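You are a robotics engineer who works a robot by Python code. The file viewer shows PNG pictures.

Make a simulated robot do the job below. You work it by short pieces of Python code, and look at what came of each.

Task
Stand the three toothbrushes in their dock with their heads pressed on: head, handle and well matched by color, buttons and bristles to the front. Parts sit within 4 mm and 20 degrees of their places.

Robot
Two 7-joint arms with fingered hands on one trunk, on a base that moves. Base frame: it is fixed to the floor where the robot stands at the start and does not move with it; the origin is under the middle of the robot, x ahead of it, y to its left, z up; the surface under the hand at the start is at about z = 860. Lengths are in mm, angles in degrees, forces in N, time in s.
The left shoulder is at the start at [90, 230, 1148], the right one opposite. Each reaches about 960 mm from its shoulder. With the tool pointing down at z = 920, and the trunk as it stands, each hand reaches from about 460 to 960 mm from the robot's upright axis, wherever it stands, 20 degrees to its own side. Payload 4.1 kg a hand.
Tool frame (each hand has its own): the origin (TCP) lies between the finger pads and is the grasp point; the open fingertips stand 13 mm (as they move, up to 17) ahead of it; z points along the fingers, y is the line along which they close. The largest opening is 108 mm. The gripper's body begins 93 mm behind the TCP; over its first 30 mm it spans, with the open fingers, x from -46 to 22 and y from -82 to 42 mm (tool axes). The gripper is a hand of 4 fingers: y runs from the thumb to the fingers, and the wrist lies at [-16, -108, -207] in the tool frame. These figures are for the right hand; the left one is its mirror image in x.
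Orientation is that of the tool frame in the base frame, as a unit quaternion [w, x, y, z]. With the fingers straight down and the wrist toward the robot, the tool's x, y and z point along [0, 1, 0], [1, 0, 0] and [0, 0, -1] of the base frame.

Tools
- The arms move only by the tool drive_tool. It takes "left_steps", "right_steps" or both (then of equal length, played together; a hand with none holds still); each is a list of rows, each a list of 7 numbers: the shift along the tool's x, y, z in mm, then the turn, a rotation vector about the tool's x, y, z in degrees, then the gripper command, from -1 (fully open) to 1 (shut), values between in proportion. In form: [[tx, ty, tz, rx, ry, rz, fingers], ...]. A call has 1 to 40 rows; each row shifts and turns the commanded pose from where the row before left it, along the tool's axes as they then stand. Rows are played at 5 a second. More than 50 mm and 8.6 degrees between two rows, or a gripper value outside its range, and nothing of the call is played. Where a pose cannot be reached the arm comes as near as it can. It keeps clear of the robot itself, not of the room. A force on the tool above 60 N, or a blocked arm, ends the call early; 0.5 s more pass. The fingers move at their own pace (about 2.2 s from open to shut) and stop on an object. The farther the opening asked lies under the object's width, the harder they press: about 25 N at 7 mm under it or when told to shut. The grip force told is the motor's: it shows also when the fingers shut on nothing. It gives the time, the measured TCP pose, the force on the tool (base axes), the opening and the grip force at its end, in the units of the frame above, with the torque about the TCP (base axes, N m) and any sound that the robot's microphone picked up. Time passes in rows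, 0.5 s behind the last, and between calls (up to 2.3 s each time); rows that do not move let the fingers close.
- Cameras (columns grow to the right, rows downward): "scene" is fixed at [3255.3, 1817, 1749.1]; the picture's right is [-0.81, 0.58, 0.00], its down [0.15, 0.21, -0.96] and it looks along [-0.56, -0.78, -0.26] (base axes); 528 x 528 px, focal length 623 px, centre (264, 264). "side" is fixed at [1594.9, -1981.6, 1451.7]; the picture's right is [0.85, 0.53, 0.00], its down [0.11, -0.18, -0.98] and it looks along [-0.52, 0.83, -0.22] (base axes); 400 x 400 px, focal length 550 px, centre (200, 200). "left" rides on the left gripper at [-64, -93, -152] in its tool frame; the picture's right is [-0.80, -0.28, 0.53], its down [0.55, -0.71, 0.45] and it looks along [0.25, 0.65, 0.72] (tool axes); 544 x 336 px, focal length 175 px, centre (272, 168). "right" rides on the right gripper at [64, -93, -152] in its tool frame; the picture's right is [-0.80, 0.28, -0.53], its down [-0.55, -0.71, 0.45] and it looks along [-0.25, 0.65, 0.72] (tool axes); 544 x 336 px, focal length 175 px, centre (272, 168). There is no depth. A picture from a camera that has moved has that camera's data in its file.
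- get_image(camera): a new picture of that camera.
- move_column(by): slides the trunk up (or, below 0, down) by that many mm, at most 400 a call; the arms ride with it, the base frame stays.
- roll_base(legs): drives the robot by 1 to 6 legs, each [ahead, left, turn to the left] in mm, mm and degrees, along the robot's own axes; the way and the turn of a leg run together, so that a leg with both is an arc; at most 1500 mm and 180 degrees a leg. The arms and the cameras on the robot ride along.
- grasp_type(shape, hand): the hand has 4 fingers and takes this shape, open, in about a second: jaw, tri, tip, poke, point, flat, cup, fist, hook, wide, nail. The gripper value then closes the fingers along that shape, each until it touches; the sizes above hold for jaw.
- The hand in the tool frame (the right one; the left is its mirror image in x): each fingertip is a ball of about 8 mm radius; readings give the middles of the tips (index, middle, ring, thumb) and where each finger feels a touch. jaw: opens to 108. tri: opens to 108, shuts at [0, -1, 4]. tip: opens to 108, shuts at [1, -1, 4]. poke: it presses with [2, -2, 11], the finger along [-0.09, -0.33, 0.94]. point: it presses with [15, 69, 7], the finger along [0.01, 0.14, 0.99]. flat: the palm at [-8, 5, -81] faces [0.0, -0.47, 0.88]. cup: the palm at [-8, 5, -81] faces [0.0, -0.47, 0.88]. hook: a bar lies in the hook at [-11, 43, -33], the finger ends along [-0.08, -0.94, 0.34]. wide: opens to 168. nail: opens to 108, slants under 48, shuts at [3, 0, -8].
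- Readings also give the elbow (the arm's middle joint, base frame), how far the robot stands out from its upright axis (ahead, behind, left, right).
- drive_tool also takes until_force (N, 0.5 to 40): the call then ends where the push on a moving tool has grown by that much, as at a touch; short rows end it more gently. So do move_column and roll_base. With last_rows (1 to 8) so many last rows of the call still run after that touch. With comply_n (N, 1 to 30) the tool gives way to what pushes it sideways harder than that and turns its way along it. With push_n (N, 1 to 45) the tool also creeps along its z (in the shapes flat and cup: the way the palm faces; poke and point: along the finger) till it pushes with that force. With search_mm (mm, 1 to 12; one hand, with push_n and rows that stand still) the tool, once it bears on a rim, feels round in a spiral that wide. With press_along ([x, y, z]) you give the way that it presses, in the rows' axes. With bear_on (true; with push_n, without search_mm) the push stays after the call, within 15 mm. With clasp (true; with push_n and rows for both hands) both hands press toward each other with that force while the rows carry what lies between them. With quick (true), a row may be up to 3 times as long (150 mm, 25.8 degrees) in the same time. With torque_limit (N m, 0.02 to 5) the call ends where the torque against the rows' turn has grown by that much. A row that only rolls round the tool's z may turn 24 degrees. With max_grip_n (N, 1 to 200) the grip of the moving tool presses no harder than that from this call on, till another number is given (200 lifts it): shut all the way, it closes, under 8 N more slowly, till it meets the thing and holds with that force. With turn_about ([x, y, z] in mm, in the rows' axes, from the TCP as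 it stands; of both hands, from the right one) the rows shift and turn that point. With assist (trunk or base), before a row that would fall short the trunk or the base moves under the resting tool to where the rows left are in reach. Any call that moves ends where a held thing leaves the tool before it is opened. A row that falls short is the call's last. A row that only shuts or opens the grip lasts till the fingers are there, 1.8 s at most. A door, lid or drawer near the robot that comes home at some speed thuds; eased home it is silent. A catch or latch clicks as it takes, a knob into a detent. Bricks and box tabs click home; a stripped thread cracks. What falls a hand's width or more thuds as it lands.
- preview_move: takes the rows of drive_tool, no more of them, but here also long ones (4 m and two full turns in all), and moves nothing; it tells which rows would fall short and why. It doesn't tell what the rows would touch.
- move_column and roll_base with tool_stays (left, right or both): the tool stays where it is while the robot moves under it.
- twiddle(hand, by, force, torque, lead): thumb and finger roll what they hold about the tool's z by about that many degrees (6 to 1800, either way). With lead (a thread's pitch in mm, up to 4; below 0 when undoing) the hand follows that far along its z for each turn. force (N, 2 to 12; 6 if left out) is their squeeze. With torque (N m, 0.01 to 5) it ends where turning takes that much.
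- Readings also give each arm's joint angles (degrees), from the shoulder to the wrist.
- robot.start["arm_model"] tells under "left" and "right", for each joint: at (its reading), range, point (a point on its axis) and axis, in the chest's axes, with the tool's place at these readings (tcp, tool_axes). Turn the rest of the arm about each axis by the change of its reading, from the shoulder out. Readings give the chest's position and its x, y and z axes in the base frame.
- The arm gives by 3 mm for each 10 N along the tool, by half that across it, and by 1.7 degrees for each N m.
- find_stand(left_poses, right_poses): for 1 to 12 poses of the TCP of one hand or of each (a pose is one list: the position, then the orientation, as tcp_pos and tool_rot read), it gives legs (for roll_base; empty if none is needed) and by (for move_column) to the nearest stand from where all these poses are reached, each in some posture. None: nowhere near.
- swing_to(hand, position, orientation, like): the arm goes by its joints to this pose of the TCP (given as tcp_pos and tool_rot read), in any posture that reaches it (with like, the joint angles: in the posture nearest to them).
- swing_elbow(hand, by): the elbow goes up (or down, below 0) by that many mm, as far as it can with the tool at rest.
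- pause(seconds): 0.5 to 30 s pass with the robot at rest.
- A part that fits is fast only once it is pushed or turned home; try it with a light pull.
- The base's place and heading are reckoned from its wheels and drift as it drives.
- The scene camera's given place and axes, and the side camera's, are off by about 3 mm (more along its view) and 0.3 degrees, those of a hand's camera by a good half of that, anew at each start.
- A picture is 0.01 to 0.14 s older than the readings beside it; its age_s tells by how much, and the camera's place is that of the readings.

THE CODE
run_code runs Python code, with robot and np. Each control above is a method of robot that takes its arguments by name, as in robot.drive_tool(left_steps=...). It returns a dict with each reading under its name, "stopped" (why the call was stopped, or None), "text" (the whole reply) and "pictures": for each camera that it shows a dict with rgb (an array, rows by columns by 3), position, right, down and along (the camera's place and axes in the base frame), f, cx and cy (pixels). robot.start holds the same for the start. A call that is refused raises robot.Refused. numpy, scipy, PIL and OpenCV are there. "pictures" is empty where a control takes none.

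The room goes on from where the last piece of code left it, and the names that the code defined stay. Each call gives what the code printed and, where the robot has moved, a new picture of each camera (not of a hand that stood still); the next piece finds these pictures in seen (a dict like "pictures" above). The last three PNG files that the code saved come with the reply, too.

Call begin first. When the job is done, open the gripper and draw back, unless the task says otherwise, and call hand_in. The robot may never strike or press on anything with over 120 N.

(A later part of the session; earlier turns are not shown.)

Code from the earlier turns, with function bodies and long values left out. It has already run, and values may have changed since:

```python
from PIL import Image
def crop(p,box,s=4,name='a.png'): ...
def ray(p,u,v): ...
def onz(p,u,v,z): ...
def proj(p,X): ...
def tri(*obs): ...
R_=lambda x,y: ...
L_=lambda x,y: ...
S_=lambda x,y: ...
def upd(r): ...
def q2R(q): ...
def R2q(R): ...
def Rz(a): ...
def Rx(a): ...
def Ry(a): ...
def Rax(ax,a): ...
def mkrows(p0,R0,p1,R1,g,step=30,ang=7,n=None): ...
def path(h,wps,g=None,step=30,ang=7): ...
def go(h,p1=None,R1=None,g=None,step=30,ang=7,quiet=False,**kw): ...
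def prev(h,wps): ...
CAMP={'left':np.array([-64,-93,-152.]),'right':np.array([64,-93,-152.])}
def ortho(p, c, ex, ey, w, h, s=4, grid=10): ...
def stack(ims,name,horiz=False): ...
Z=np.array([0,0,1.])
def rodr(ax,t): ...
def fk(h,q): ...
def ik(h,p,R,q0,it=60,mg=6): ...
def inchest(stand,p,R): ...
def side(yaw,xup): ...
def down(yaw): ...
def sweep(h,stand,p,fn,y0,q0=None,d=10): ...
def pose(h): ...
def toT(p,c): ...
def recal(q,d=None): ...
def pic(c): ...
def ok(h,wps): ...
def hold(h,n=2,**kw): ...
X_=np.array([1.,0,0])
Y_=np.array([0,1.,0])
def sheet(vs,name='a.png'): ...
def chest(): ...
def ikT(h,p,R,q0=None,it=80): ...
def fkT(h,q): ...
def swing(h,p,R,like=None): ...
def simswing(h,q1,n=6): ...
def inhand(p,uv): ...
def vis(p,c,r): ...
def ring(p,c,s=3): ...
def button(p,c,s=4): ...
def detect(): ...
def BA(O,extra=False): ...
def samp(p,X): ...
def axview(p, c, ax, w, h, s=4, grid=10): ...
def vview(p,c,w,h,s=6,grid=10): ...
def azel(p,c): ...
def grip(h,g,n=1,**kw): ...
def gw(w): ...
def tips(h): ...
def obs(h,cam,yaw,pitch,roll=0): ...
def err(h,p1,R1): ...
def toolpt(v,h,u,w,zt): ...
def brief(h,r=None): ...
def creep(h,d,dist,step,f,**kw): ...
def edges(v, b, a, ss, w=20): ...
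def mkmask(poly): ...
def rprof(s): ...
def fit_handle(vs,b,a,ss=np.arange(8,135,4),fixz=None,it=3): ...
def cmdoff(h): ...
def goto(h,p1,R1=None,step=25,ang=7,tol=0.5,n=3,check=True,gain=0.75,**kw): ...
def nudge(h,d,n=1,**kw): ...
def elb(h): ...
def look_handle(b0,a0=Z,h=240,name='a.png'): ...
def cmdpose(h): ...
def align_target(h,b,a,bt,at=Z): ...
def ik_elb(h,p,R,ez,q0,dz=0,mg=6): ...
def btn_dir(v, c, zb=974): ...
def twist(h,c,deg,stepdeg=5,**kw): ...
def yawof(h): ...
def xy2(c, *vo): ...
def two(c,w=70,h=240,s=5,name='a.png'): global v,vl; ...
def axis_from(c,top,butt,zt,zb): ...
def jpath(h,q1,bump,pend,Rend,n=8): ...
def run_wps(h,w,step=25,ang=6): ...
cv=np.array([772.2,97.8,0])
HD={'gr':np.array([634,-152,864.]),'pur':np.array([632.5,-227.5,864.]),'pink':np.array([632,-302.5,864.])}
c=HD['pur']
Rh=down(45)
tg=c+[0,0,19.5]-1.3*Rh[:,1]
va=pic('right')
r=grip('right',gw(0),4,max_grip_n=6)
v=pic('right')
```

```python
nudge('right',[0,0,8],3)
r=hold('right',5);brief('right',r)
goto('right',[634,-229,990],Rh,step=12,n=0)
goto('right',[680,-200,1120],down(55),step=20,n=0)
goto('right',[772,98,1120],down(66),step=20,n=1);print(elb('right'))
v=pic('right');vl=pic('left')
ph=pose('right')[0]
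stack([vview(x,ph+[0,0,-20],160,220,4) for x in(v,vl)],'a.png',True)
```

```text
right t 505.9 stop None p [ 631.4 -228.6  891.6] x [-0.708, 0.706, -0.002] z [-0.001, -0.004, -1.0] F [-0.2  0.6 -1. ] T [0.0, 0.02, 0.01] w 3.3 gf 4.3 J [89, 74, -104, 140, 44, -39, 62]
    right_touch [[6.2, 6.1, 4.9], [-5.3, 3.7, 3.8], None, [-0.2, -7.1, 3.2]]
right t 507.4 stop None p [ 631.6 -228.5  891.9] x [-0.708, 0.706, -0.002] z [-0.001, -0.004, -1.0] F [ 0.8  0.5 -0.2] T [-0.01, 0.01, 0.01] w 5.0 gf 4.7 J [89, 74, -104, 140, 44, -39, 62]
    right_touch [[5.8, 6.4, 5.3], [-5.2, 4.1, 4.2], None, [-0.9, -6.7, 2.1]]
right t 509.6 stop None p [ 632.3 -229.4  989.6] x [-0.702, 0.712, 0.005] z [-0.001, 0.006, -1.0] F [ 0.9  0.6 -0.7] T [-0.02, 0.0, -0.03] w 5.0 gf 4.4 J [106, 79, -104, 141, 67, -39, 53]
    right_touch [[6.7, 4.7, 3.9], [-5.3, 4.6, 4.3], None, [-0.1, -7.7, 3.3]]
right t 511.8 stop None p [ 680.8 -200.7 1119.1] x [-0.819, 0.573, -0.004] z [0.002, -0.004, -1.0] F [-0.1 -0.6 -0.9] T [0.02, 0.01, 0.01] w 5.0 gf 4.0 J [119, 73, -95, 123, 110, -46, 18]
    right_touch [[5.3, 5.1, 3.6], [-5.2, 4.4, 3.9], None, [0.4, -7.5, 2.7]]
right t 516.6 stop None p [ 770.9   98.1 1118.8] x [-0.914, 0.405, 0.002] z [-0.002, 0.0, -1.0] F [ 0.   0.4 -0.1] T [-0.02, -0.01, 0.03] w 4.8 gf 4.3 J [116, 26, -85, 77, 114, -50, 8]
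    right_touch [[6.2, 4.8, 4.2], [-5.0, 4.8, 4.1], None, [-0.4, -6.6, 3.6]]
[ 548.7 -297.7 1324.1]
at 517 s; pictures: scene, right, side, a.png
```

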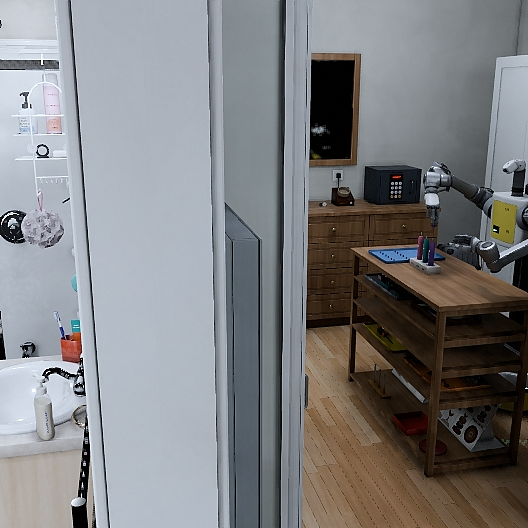

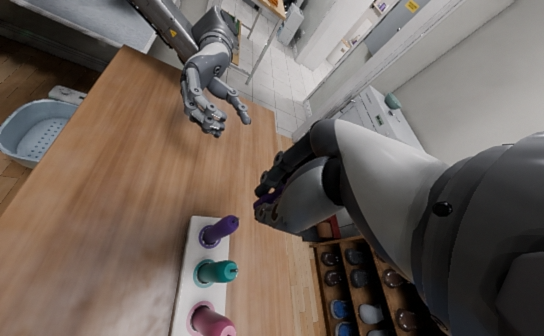

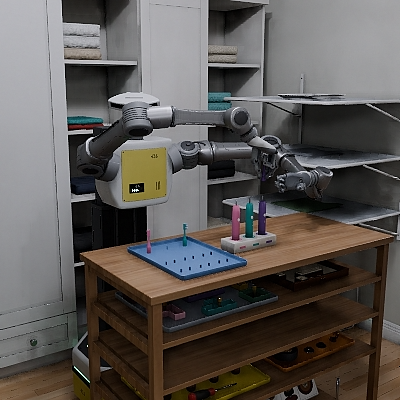

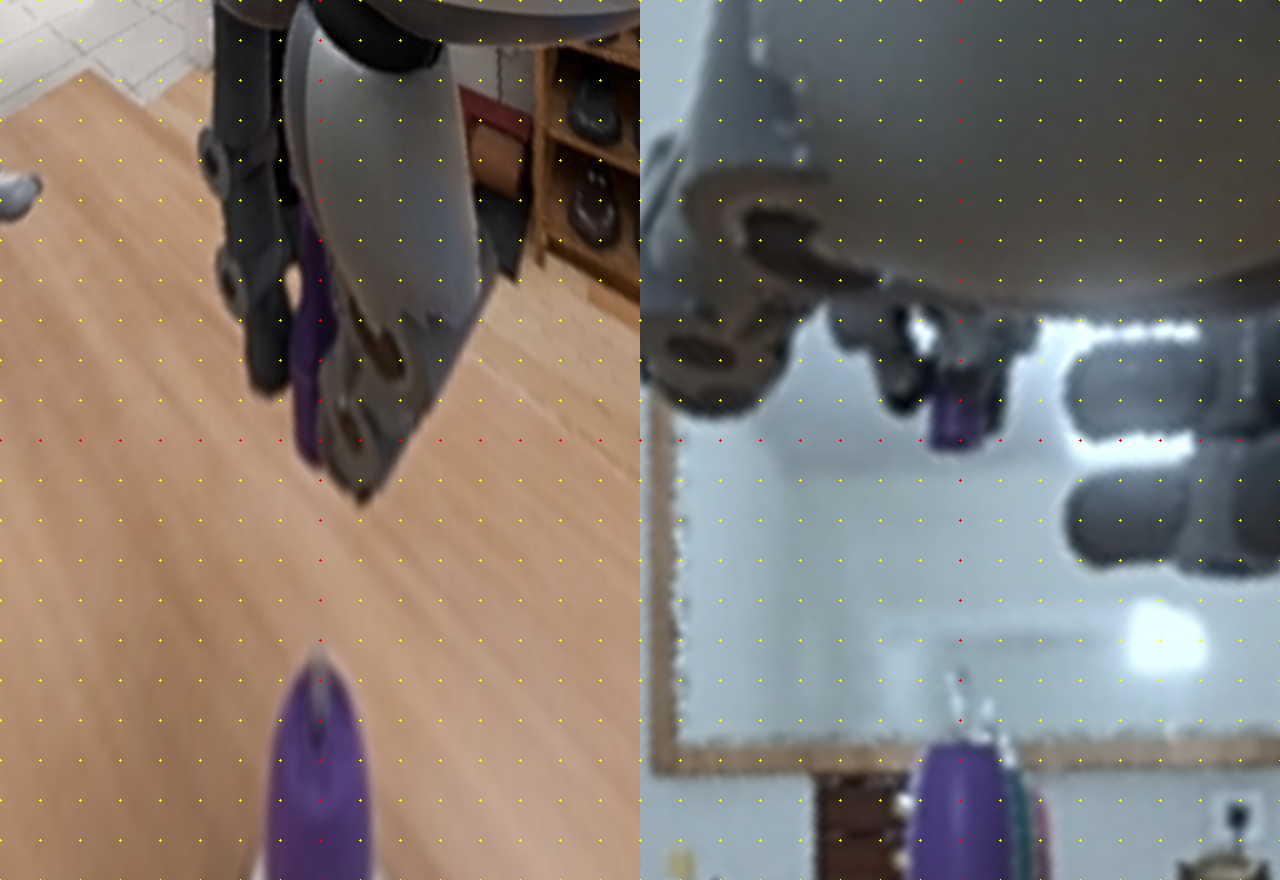

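```python
pL,RL=obs('left',[690,270,1050],-42,40);print(pL)
pL1=pL+[-20,90,130]
for ez in(1100,1200):
    q,e,pts=ik_elb('left',pL,RL,ez,[70,70,-70,100,-100,30,-120]);print(q.round(),e,pts[3:].round())
q1,e,pts=ik_elb('left',pL1,RL,1250,q);print(q1.round(),e)
simswing('left',q1,8)
```

```text
[858.4 204.5 993.3]
[  91.   79.  -99.   88. -158.  -19. -100.] 0.08098925071033798 [[ 420.  457. 1232.]
 [ 528.  444. 1212.]
 [ 709.  361. 1089.]
 [ 748.  325. 1077.]]
[  91.   79.  -99.   88. -158.  -19. -100.] 0.01955997936944482 [[ 420.  457. 1232.]
 [ 528.  444. 1212.]
 [ 709.  361. 1089.]
 [ 748.  325. 1077.]]
[ 122.   83. -130.   80. -158.  -35.  -88.] 0.0348358545473901
[ 746.3  261.7 1043.6] z [0.64, -0.77, 0.01] elbow [ 367.1  500.4 1145.6] wrist [ 696.7  490.  1064.5]
[777.4 257.4 975.5] z [0.68, -0.71, -0.2] elbow [ 379.  493. 1169.] wrist [ 705.1  448.7 1096.4]
[821.8 292.2 948.8] z [0.72, -0.63, -0.28] elbow [ 387.3  485.2 1193.9] wrist [ 705.3  415.1 1117.5]
[869.7 329.5 974.5] z [0.74, -0.61, -0.29] elbow [ 391.6  477.3 1219.8] wrist [ 701.3  394.7 1130.6]
[ 902.8  340.9 1034.8] z [0.7, -0.64, -0.32] elbow [ 391.9  469.5 1246.1] wrist [ 696.7  390.1 1141.3]
[ 907.4  322.8 1095.1] z [0.62, -0.66, -0.42] elbow [ 388.2  461.9 1272.3] wrist [ 693.4  400.7 1156.1]
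[ 882.6  296.5 1126.5] z [0.54, -0.6, -0.59] elbow [ 380.6  454.6 1297.8] wrist [ 691.4  423.  1181. ]
[ 838.4  294.5 1123.3] z [0.48, -0.43, -0.77] elbow [ 369.1  447.9 1322. ] wrist [ 688.7  451.  1219.3]
at 517 s; pictures: none, as the robot has not moved
```

```python
def flipobs(tgt,az,dist,zc,phi=4):
    cam=np.array([tgt[0]-dist*np.cos(np.radians(az)),tgt[1]-dist*np.sin(np.radians(az)),zc]);R=side(az+phi,1)
    return cam-R@CAMP['left'],R
grip('left',gw(10),2,max_grip_n=5)
pL,RL=flipobs(cv,-70,225,1042,6);print(pL,ikT('left',pL,RL))
goto('left',[690,220,1100],RL,step=15,n=0)
goto('left',pL,RL,step=10,n=0);print(elb('left'))
goto('right',[772,98,1082],down(66),step=6,n=2)
two(np.array([772,98,1060]),90,130,8)
```

```text
[ 678.3  131.8 1106. ] (array([ 60.3,  83. , -70.6,  99. ,   6.7,  72.4, -15.3]), np.float64(9.183913482756944e-05))
left t 520.7 stop None p [ 690.4  221.1 1101.3] x [0.002, 0.001, 1.0] z [0.448, -0.894, -0.0] F [ 0.3 -1.5  0.8] T [0.05, -0.04, 0.0] w 8.7 gf 0.0 J [65, 86, -82, 88, 10, 87, -21]
    right_touch [[6.1, 5.1, 3.8], [-4.9, 4.0, 3.5], None, [-0.6, -5.9, 3.4]]
left t 522.8 stop None p [ 677.6  130.7 1105.6] x [0.004, -0.006, 1.0] z [0.434, -0.901, -0.007] F [-0.2 -0.6 -0.2] T [-0.0, 0.01, -0.04] w 8.7 gf 0.0 J [66, 85, -80, 100, 10, 73, -20]
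    right_touch [[5.9, 5.4, 3.8], [-5.6, 4.2, 3.5], None, [-0.5, -6.0, 2.5]]
[ 369.8  490.9 1171.2]
right t 525.4 stop None p [ 772.    97.4 1082.4] x [-0.912, 0.411, -0.004] z [0.006, 0.004, -1.0] F [0.3 0.2 0. ] T [-0.03, -0.04, 0.05] w 4.8 gf 4.5 J [114, 27, -88, 81, 110, -46, 12]
    right_touch [[6.1, 4.3, 4.7], [-5.3, 4.4, 4.2], None, [0.3, -5.7, 2.1]]
(33, 57, 208) (-71, -4, 226)
at 525 s; pictures: scene, right, left, side, a.png
```

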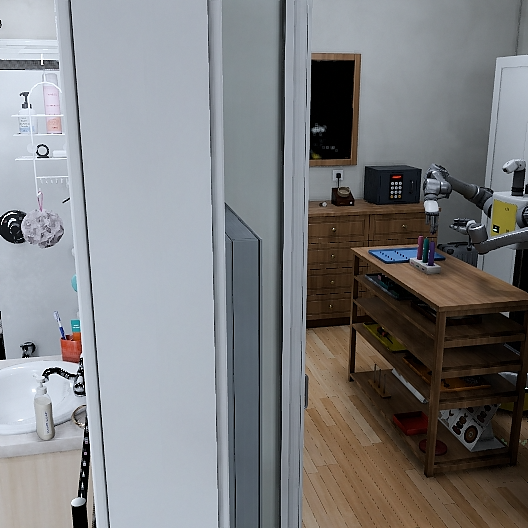

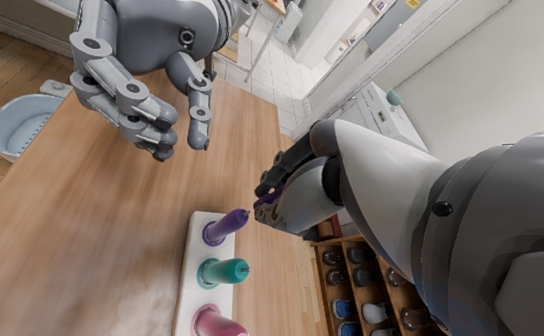

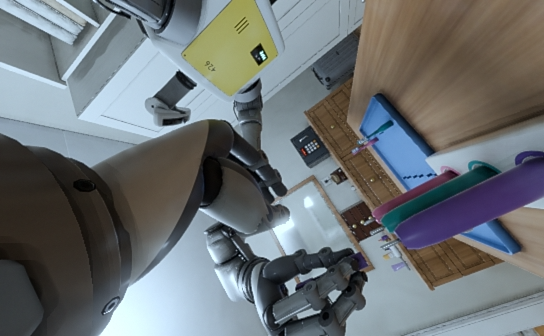

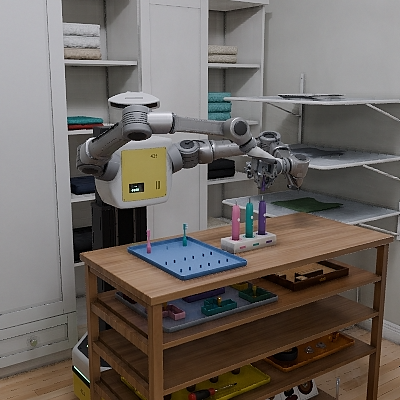

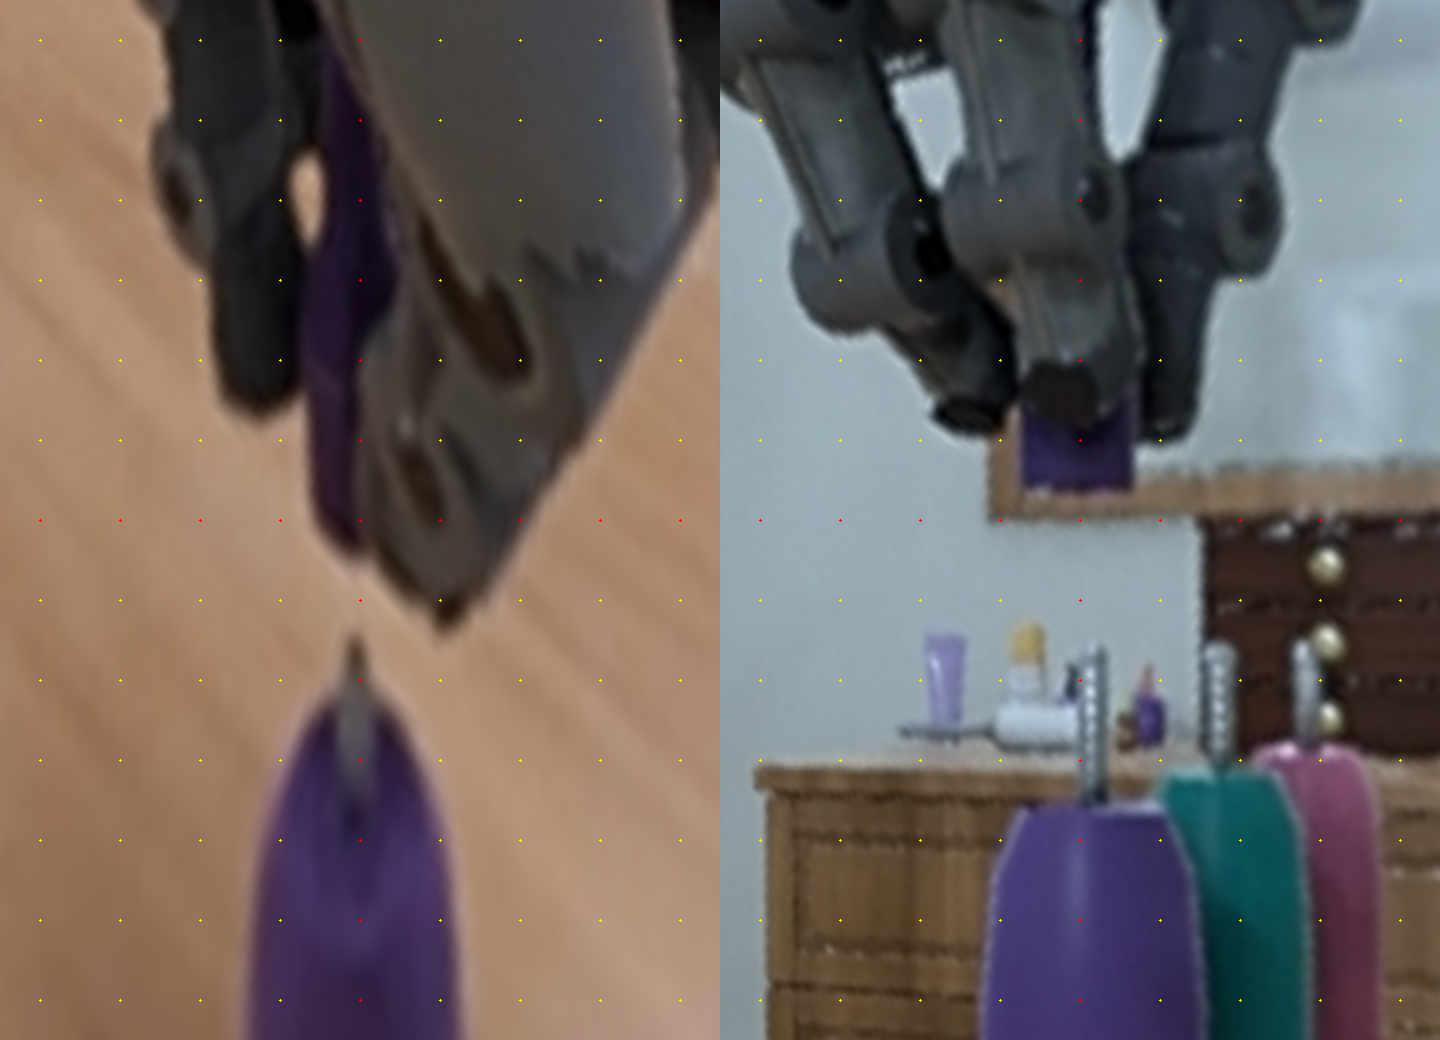

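```python
ch=np.array([772,98,1045.])
nudge('right',[-1.8,-0.4,-15],5)
two(ch,50,80,14)
```

```text
right t 527.0 stop None p [ 771.2   97.4 1068.7] x [-0.911, 0.412, -0.001] z [0.002, 0.002, -1.0] F [-0.6 -0.4  0.6] T [-0.01, 0.04, -0.03] w 4.8 gf 4.5 J [114, 26, -90, 82, 110, -44, 12]
    right_touch [[6.1, 5.6, 4.0], [-5.2, 3.9, 4.3], None, [0.1, -5.7, 2.7]]
(32, 57, 211) (-71, 0, 225)
at 527 s; pictures: scene, right, side, a.png
```

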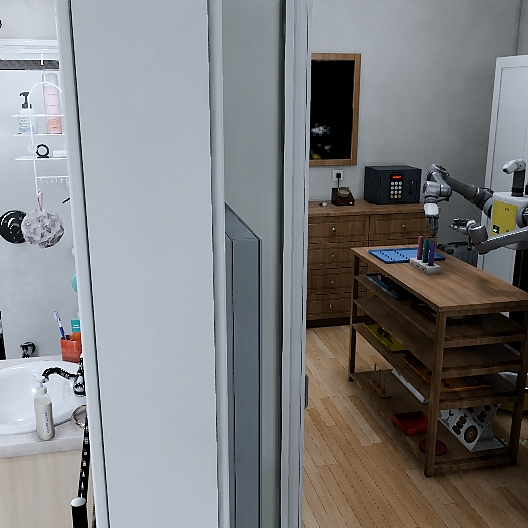

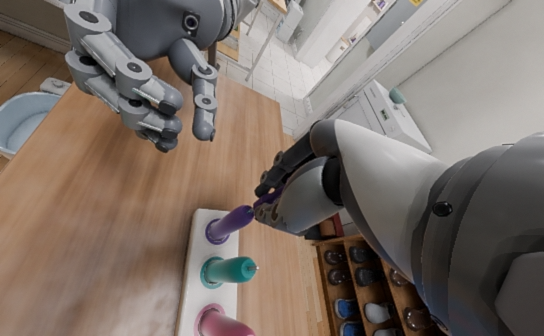

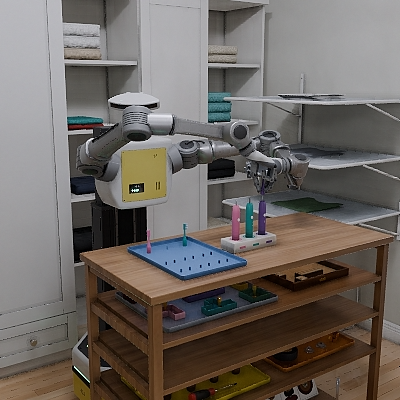

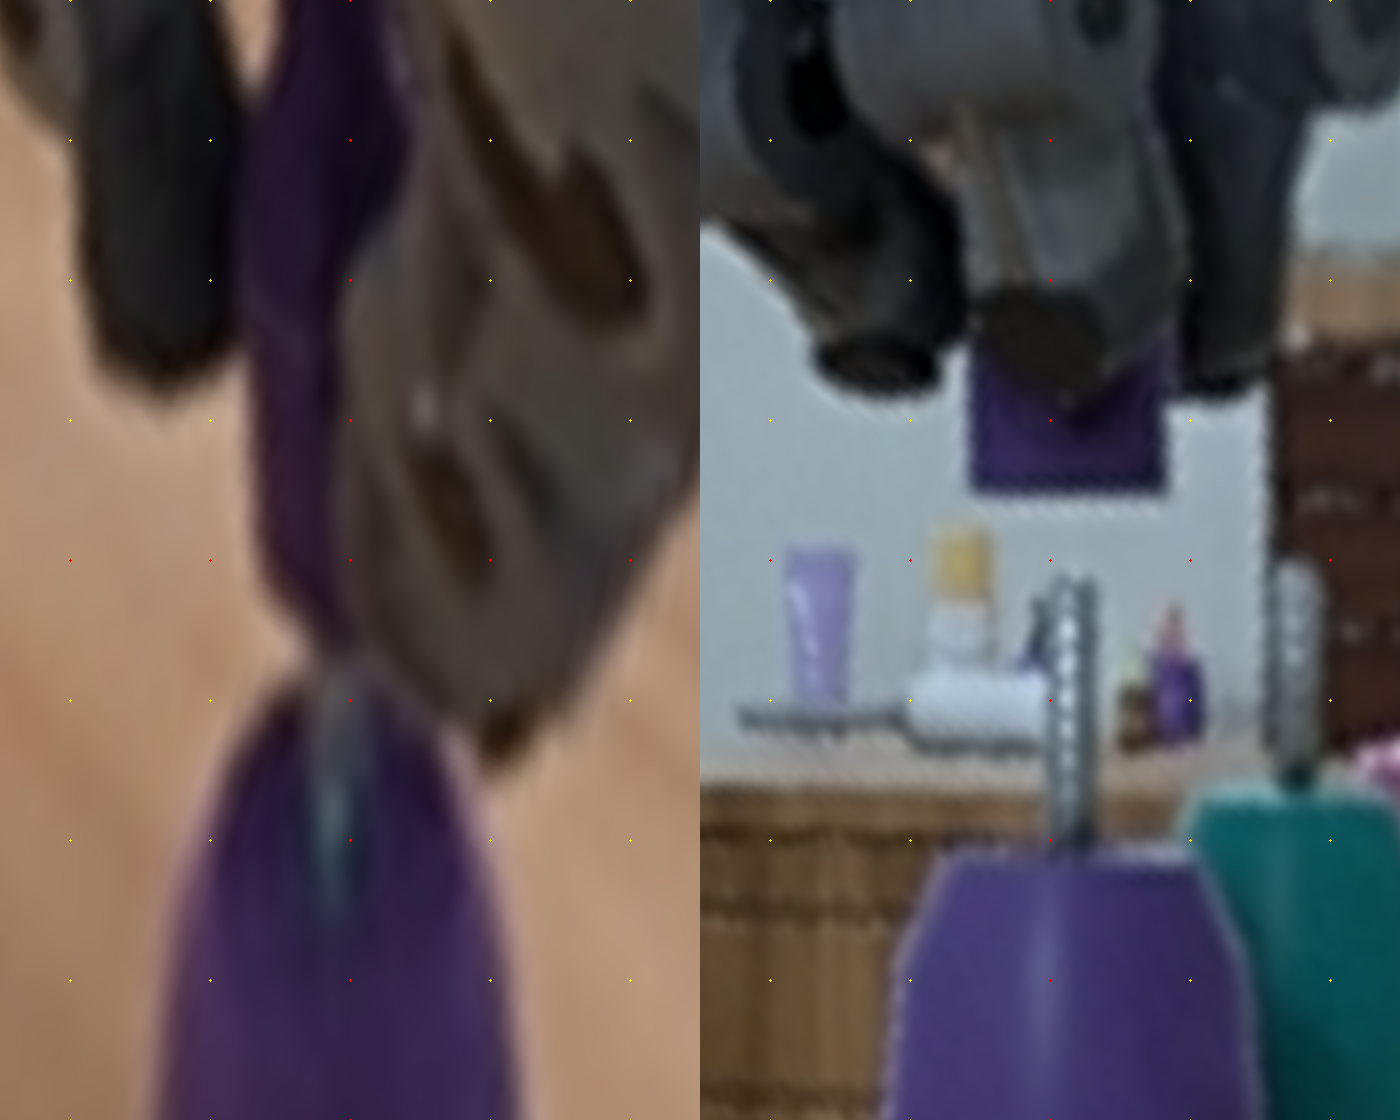

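```python
nudge('right',[-0.4,0.3,-2],2)
r=creep('right',-Z,10,0.7,2.5)
two(ch-[0,0,5],50,80,12)
```

```text
right t 527.6 stop None p [ 770.5   97.2 1066.9] x [-0.911, 0.412, -0.001] z [0.002, 0.002, -1.0] F [-0.6 -0.  -0.8] T [-0.02, 0.0, 0.03] w 4.8 gf 4.4 J [114, 26, -90, 82, 110, -44, 12]
    right_touch [[6.7, 5.2, 3.6], [-5.3, 3.6, 3.6], None, [-0.1, -5.3, 2.5]]
right t 531.4 stop stopped in row 15 (right hand): the force on the tool changed by as much as was asked; the commanded pose now lies on the row's line, as far along as the tool got p [ 770.5   96.9 1056.5] x [-0.911, 0.412, -0.001] z [0.002, 0.002, -1.0] F [ 0.2 -0.1  1.1] T [0.01, 0.0, 0.03] w 5.2 gf 6.0 J [114, 26, -90, 83, 109, -43, 13]
    right_touch [[6.0, 5.7, 3.9], [-4.4, 4.9, 4.8], None, [0.1, -6.4, 3.0]]
    stopped in row 15 (right hand) the force on the tool changed by as much as was asked; the commanded pose now lies on the row's line, as far along as the tool got
(32, 56, 205) (-71, 1, 225)
at 531 s; pictures: scene, right, side, a.png
```

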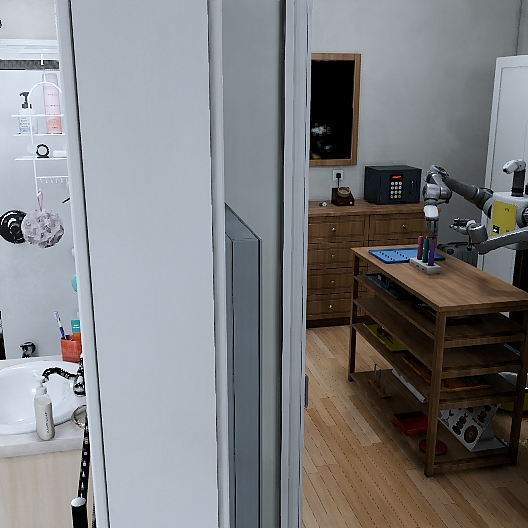

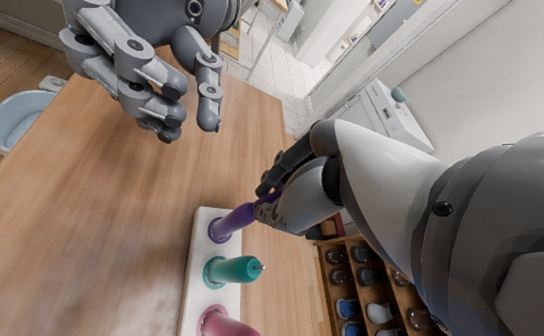

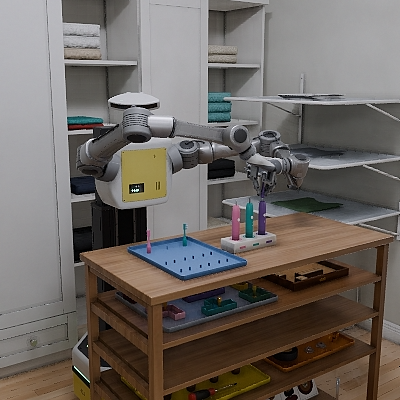

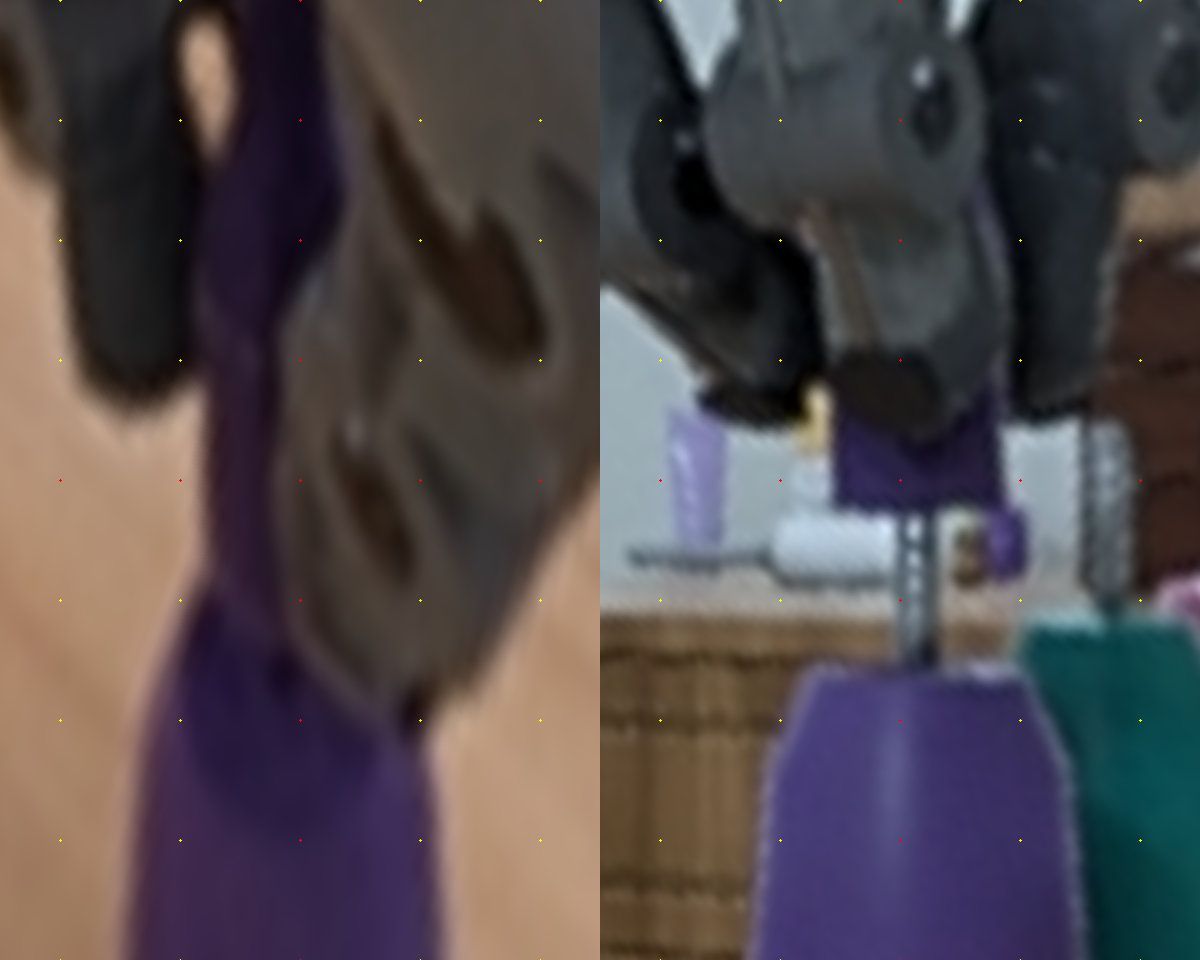

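```python
r=creep('right',-Z,16,0.7,6)
r=hold('right',3);brief('right',r)
two(ch-[0,0,5],50,80,12)
```

```text
right t 535.6 stop stopped in row 18 (right hand): the force on the tool changed by as much as was asked; the commanded pose now lies on the row's line, as far along as the tool got p [ 770.7   97.8 1048.1] x [-0.911, 0.412, -0.004] z [0.004, -0.0, -1.0] F [-0.1 -1.   3.9] T [0.02, -0.02, -0.01] w 3.6 gf 6.1 J [113, 26, -91, 83, 108, -42, 14]
    right_touch [[6.2, 3.8, 4.5], [-5.2, 4.3, 4.9], None, [-0.3, -7.5, 2.8]]
    stopped in row 18 (right hand) the force on the tool changed by as much as was asked; the commanded pose now lies on the row's line, as far along as the tool got
right t 536.7 stop None p [ 770.3   97.4 1046.8] x [-0.911, 0.412, -0.004] z [0.004, -0.0, -1.0] F [-0.2  0.1  2.8] T [0.03, 0.01, 0.02] w 4.0 gf 6.2 J [113, 26, -91, 83, 108, -42, 14]
    right_touch [[6.3, 4.7, 4.9], [-6.6, 3.1, 4.3], None, [0.3, -7.9, 3.5]]
(32, 55, 196) (-71, 1, 226)
at 537 s; pictures: scene, right, side, a.png
```

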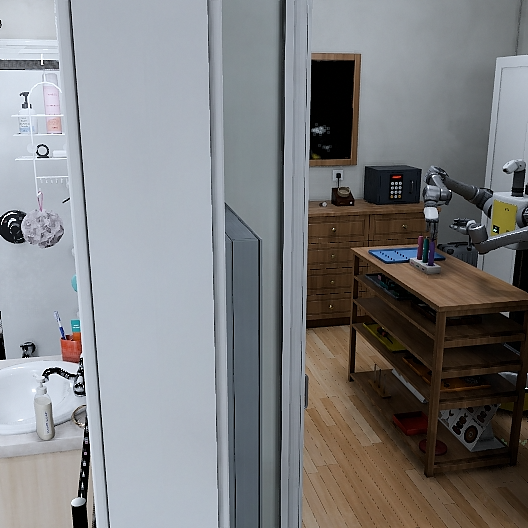

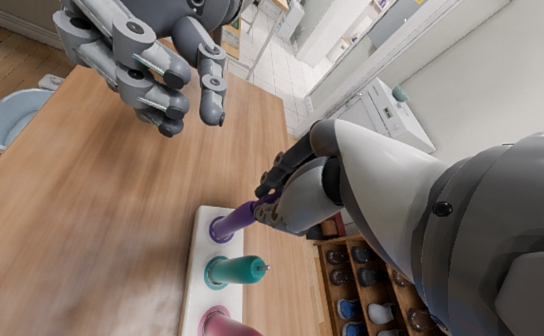

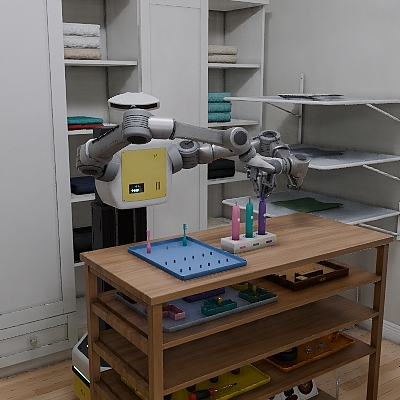

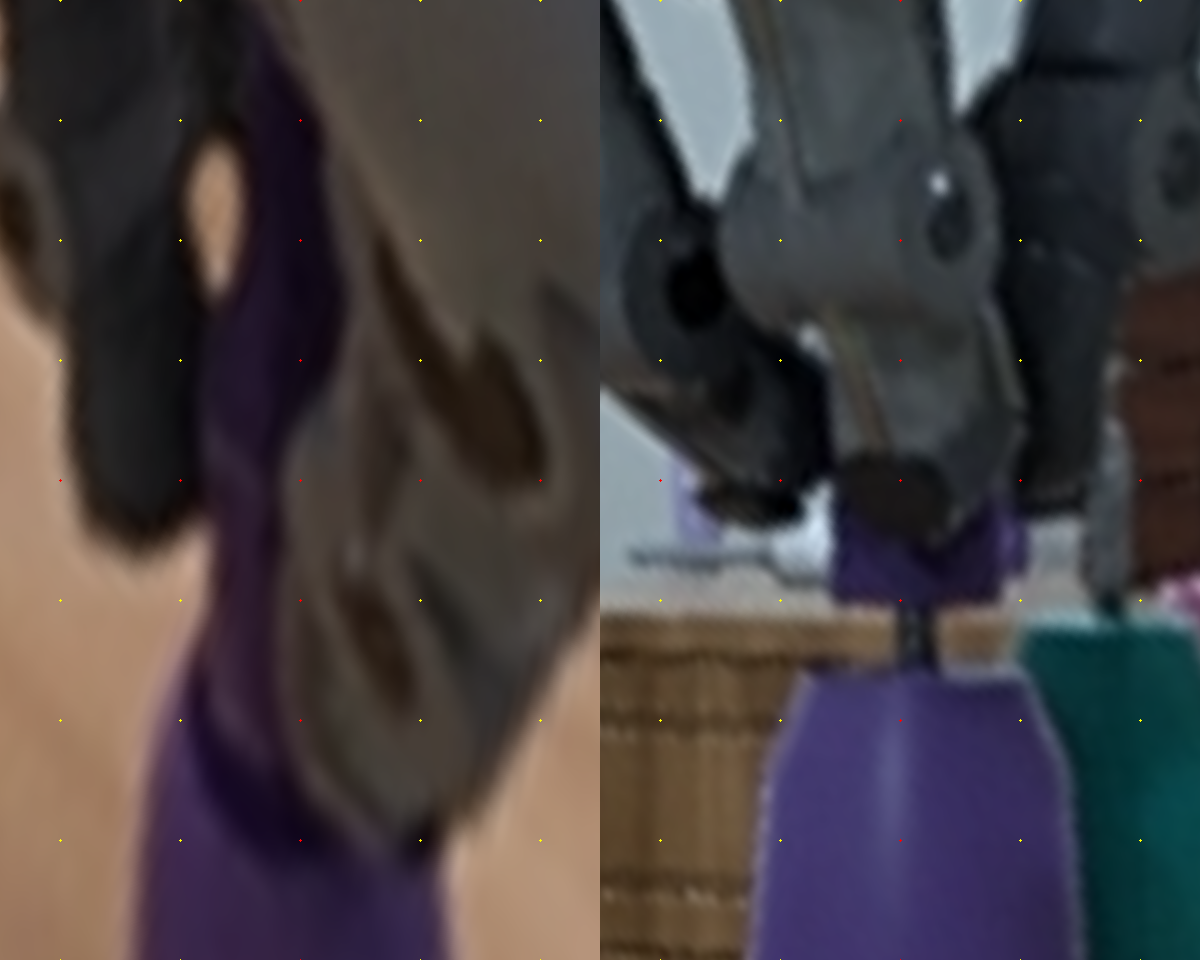

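```python
r=grip('right',1.0,3,max_grip_n=14);brief('right',r);tips('right')
r=creep('right',-Z,10,0.7,14);print(r['text'][:300])
r=hold('right',3);brief('right',r)
two(ch-[0,0,5],50,80,12)
```

```text
right t 537.8 stop None p [ 770.4   97.4 1046.8] x [-0.911, 0.412, -0.004] z [0.004, -0.0, -1.0] F [-0.2  0.1  2.8] T [0.06, -0.01, 0.02] w 1.5 gf 14.1 J [113, 26, -91, 83, 108, -42, 14]
    right_touch [[6.4, 4.5, 4.9], [-6.0, 4.2, 7.1], None, [0.0, -6.0, 3.0]]
tri g 1.0 w 1.5 gf 14.1 [[9.7, 7.8, 5.2], [-9.2, 7.7, 4.0], [-27.6, -4.2, -69.7], [0.0, -11.9, 3.0]]
right t 541.3 stop None p [ 768.4   97.3 1042.4] x [-0.911, 0.412, -0.005] z [0.006, 0.002, -1.0] F [-0.3 -0.2  8.2] T [0.01, 0.02, 0.0] w 2.9 gf 14.3 J [113, 26, -91, 84, 107, -42, 14]
    right_touch [[6.2, 3.9, 3.7], [-6.2, 3.5, 4.3], None, [0.5, -6.5, 2.6]]
    heard snap
time: 541.3
left_tcp_pos: [677.8, -130.5, 1107.5]
left_tool_rot: [0.483, 0.517, -0.486, 0.513]
left_contact_force: [0.6, -0.5, 0.5]
left_torque: [0.01, 0.0, 0.02]
left_gripper_width: 8.7
left_finger_force: 0.2
left_shape: jaw
left_fingertips: [[-7.4, 12.8, 5.7], [9.7, 11.6, 4.3], [27.7, 13.1, -0.4],
right t 542.4 stop None p [ 768.4   97.3 1042.3] x [-0.911, 0.412, -0.005] z [0.006, 0.002, -1.0] F [-0.3 -0.2  7.8] T [-0.01, 0.02, 0.01] w 2.9 gf 13.9 J [113, 26, -91, 84, 107, -42, 14]
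    right_touch [[6.6, 3.7, 3.9], [-5.8, 4.2, 4.0], None, [0.7, -6.0, 3.0]]
(32, 54, 193) (-71, 1, 225)
at 542 s; pictures: scene, right, side, a.png
```

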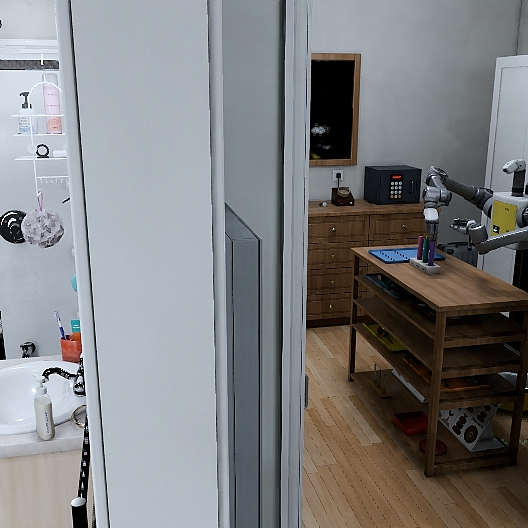

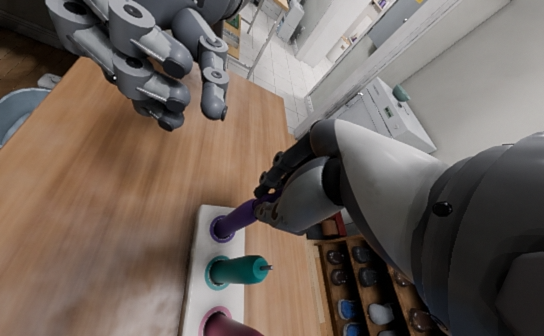

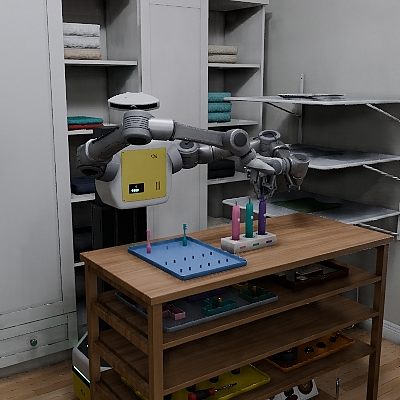

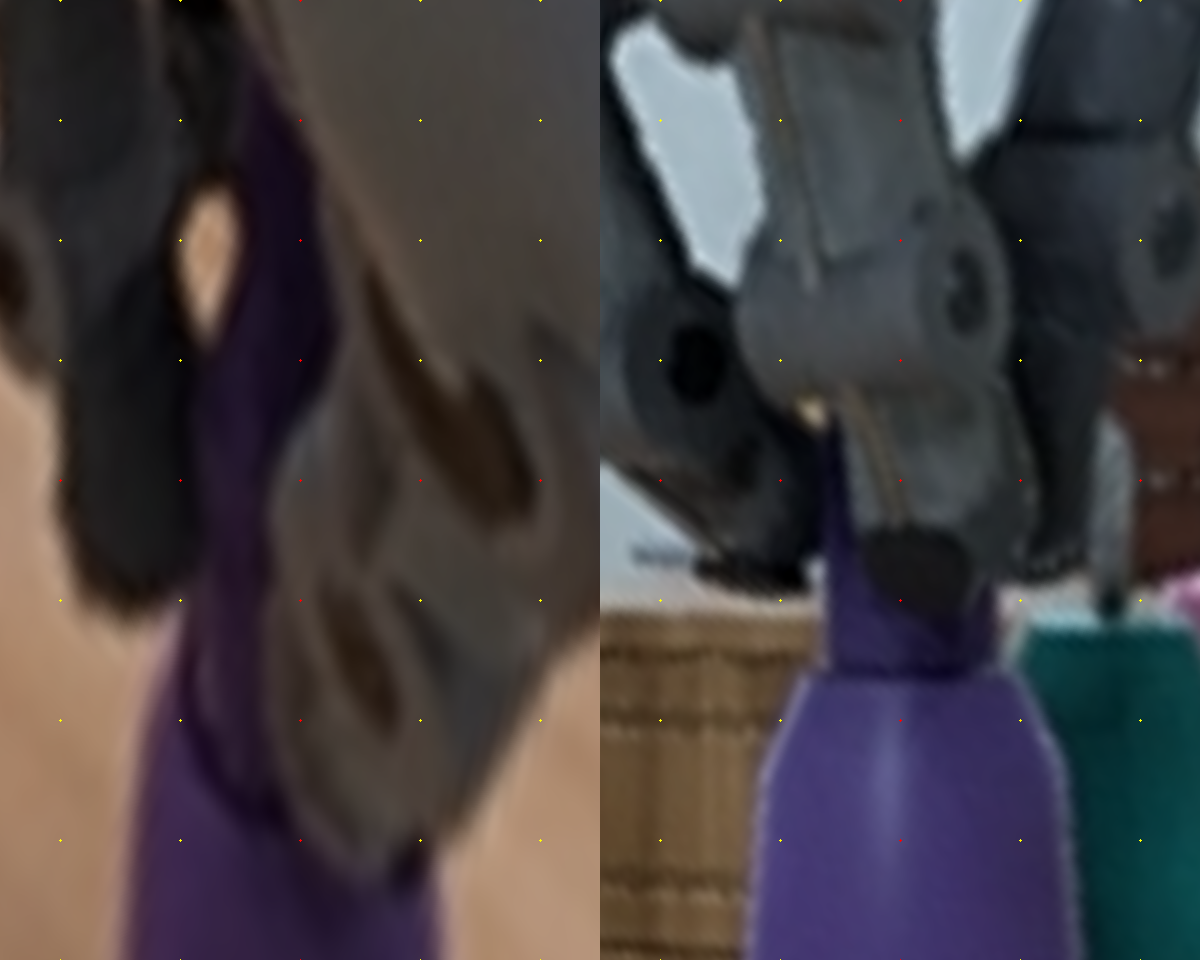

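```python
nudge('right',[0.8,0.3,9],6)
r=hold('right',4);brief('right',r)
vl0=pic('left')
r=creep('right',-Z,8,0.7,2.5)
r=grip('right',gw(38),3);brief('right',r)
vl=pic('left')
stack([vview(x,ch-[0,0,5],50,80,10) for x in(vl0,vl)],'a.png',True)
```

```text
right t 544.3 stop None p [ 769.6   98.3 1046.1] x [-0.911, 0.412, -0.001] z [0.002, 0.002, -1.0] F [-0.4  0.6  0. ] T [-0.0, -0.04, -0.02] w 2.0 gf 9.3 J [113, 26, -91, 84, 108, -42, 14]
    right_touch [[5.5, 4.8, 4.6], [-5.2, 4.0, 5.4], None, [-0.6, -7.2, 3.3]]
right t 545.6 stop None p [ 769.5   98.3 1046.1] x [-0.911, 0.412, -0.001] z [0.002, 0.002, -1.0] F [-0.   0.  -1.3] T [0.02, 0.01, 0.03] w 2.4 gf 9.9 J [113, 26, -91, 84, 108, -42, 14]
    right_touch [[5.9, 5.3, 4.8], [-6.6, 3.8, 5.5], None, [-0.1, -6.9, 3.3]]
right t 547.6 stop stopped in row 7 (right hand): the force on the tool changed by as much as was asked; the commanded pose now lies on the row's line, as far along as the tool got p [ 770.8   97.5 1044.4] x [-0.911, 0.412, -0.001] z [0.002, 0.002, -1.0] F [-0.7  0.6  0.3] T [0.02, 0.02, 0.0] w 2.5 gf 12.4 J [112, 26, -91, 83, 107, -42, 14]
    right_touch [[5.0, 5.0, 4.8], [-6.1, 4.1, 3.7], None, [-0.2, -7.2, 2.9]]
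    stopped in row 7 (right hand) the force on the tool changed by as much as was asked; the commanded pose now lies on the row's line, as far along as the tool got
right t 549.5 stop None p [ 769.8   97.1 1043. ] x [-0.911, 0.412, -0.001] z [0.002, 0.002, -1.0] F [ 0.1 -0.   0.2] T [0.03, 0.0, 0.03] w 36.5 gf 0.2 J [113, 26, -91, 84, 107, -42, 14]
at 550 s; pictures: scene, right, side, a.png
```

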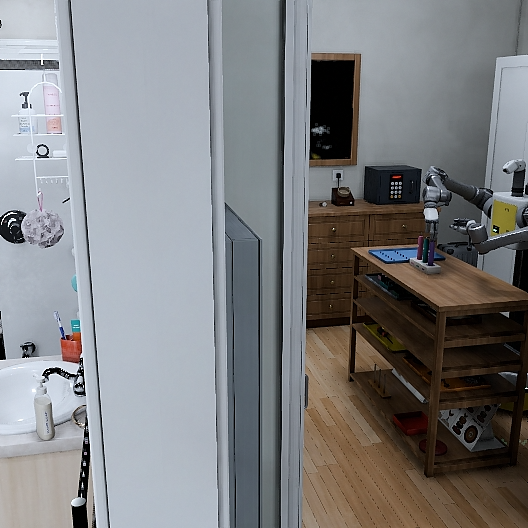

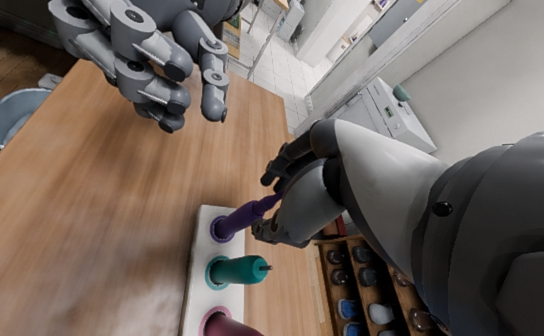

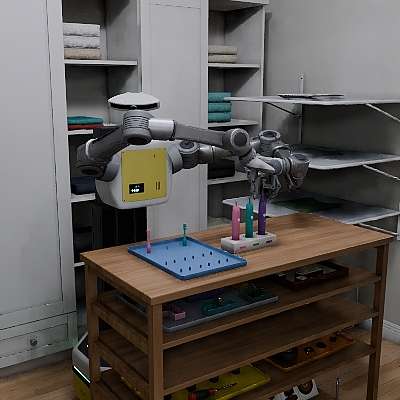

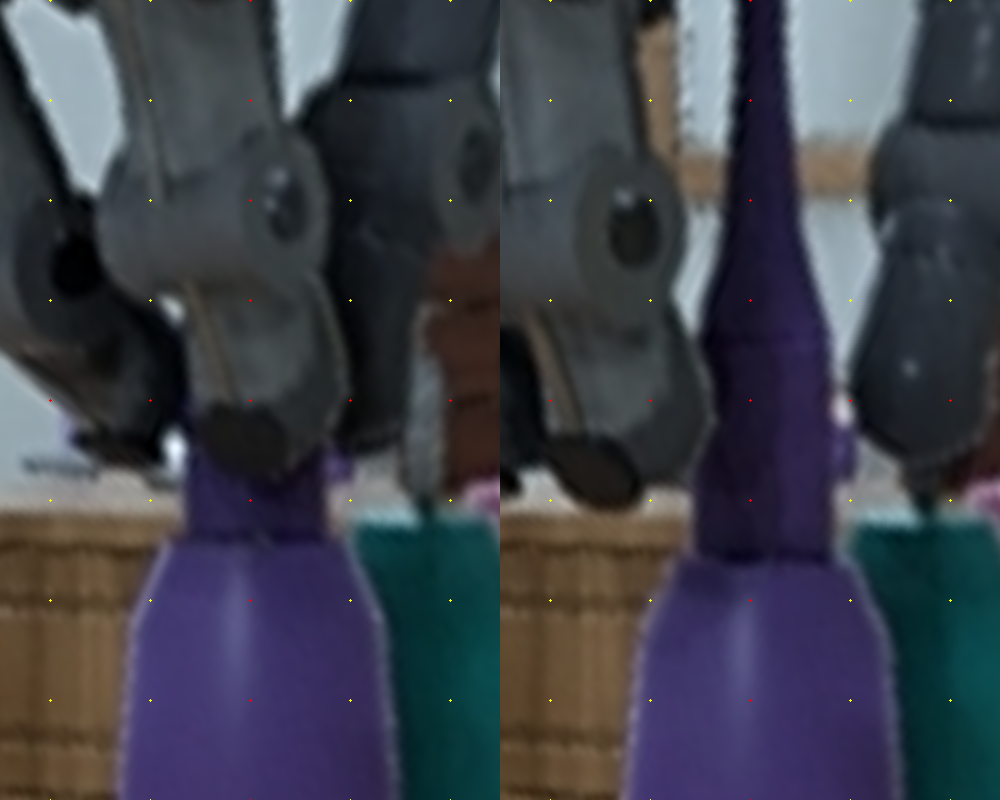

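```python
p,R=pose('right');goto('right',p+[0,0,110],step=6,n=0,until_force=4)
v=pic('right');vl=pic('left')
stack([ortho(v,[771,98,1104],-Y_,X_,60,60,10),vview(vl,[771,98,1070],80,120,6)],'a.png',True)
for yaw in(140,160,180):
    for ez in(1200,1300):
        q,e,pts=ik_elb('right',[632,-302,884],down(yaw),ez,[80,70,-80,100,135,-80,-110],mg=4);print(yaw,q.round(),round(e,1),pts[3].round())
```

```text
right t 554.4 stop None p [ 769.    97.2 1156.2] x [-0.911, 0.412, -0.001] z [0.002, 0.002, -1.0] F [-0.5 -0.6 -0.7] T [-0.01, 0.03, -0.02] w 36.5 gf 0.0 J [117, 27, -82, 75, 114, -55, 8]
140 [ 85.  66. -84. 107. 135. -77. -92.] 0.0 [ 484. -579. 1200.]
140 [ 109.   59. -119.  103.  154.  -64. -110.] 0.0 [ 499. -514. 1300.]
160 [  87.   61.  -85.  104.  134.  -87. -106.] 0.0 [ 507. -553. 1200.]
160 [ 110.   54. -118.  101.  151.  -73. -123.] 0.0 [ 517. -485. 1300.]
180 [  88.   57.  -86.  104.  130.  -95. -119.] 0.0 [ 523. -530. 1200.]
180 [ 110.   50. -118.  101.  145.  -80. -135.] 0.0 [ 529. -462. 1300.]
at 554 s; pictures: scene, right, side, a.png
```

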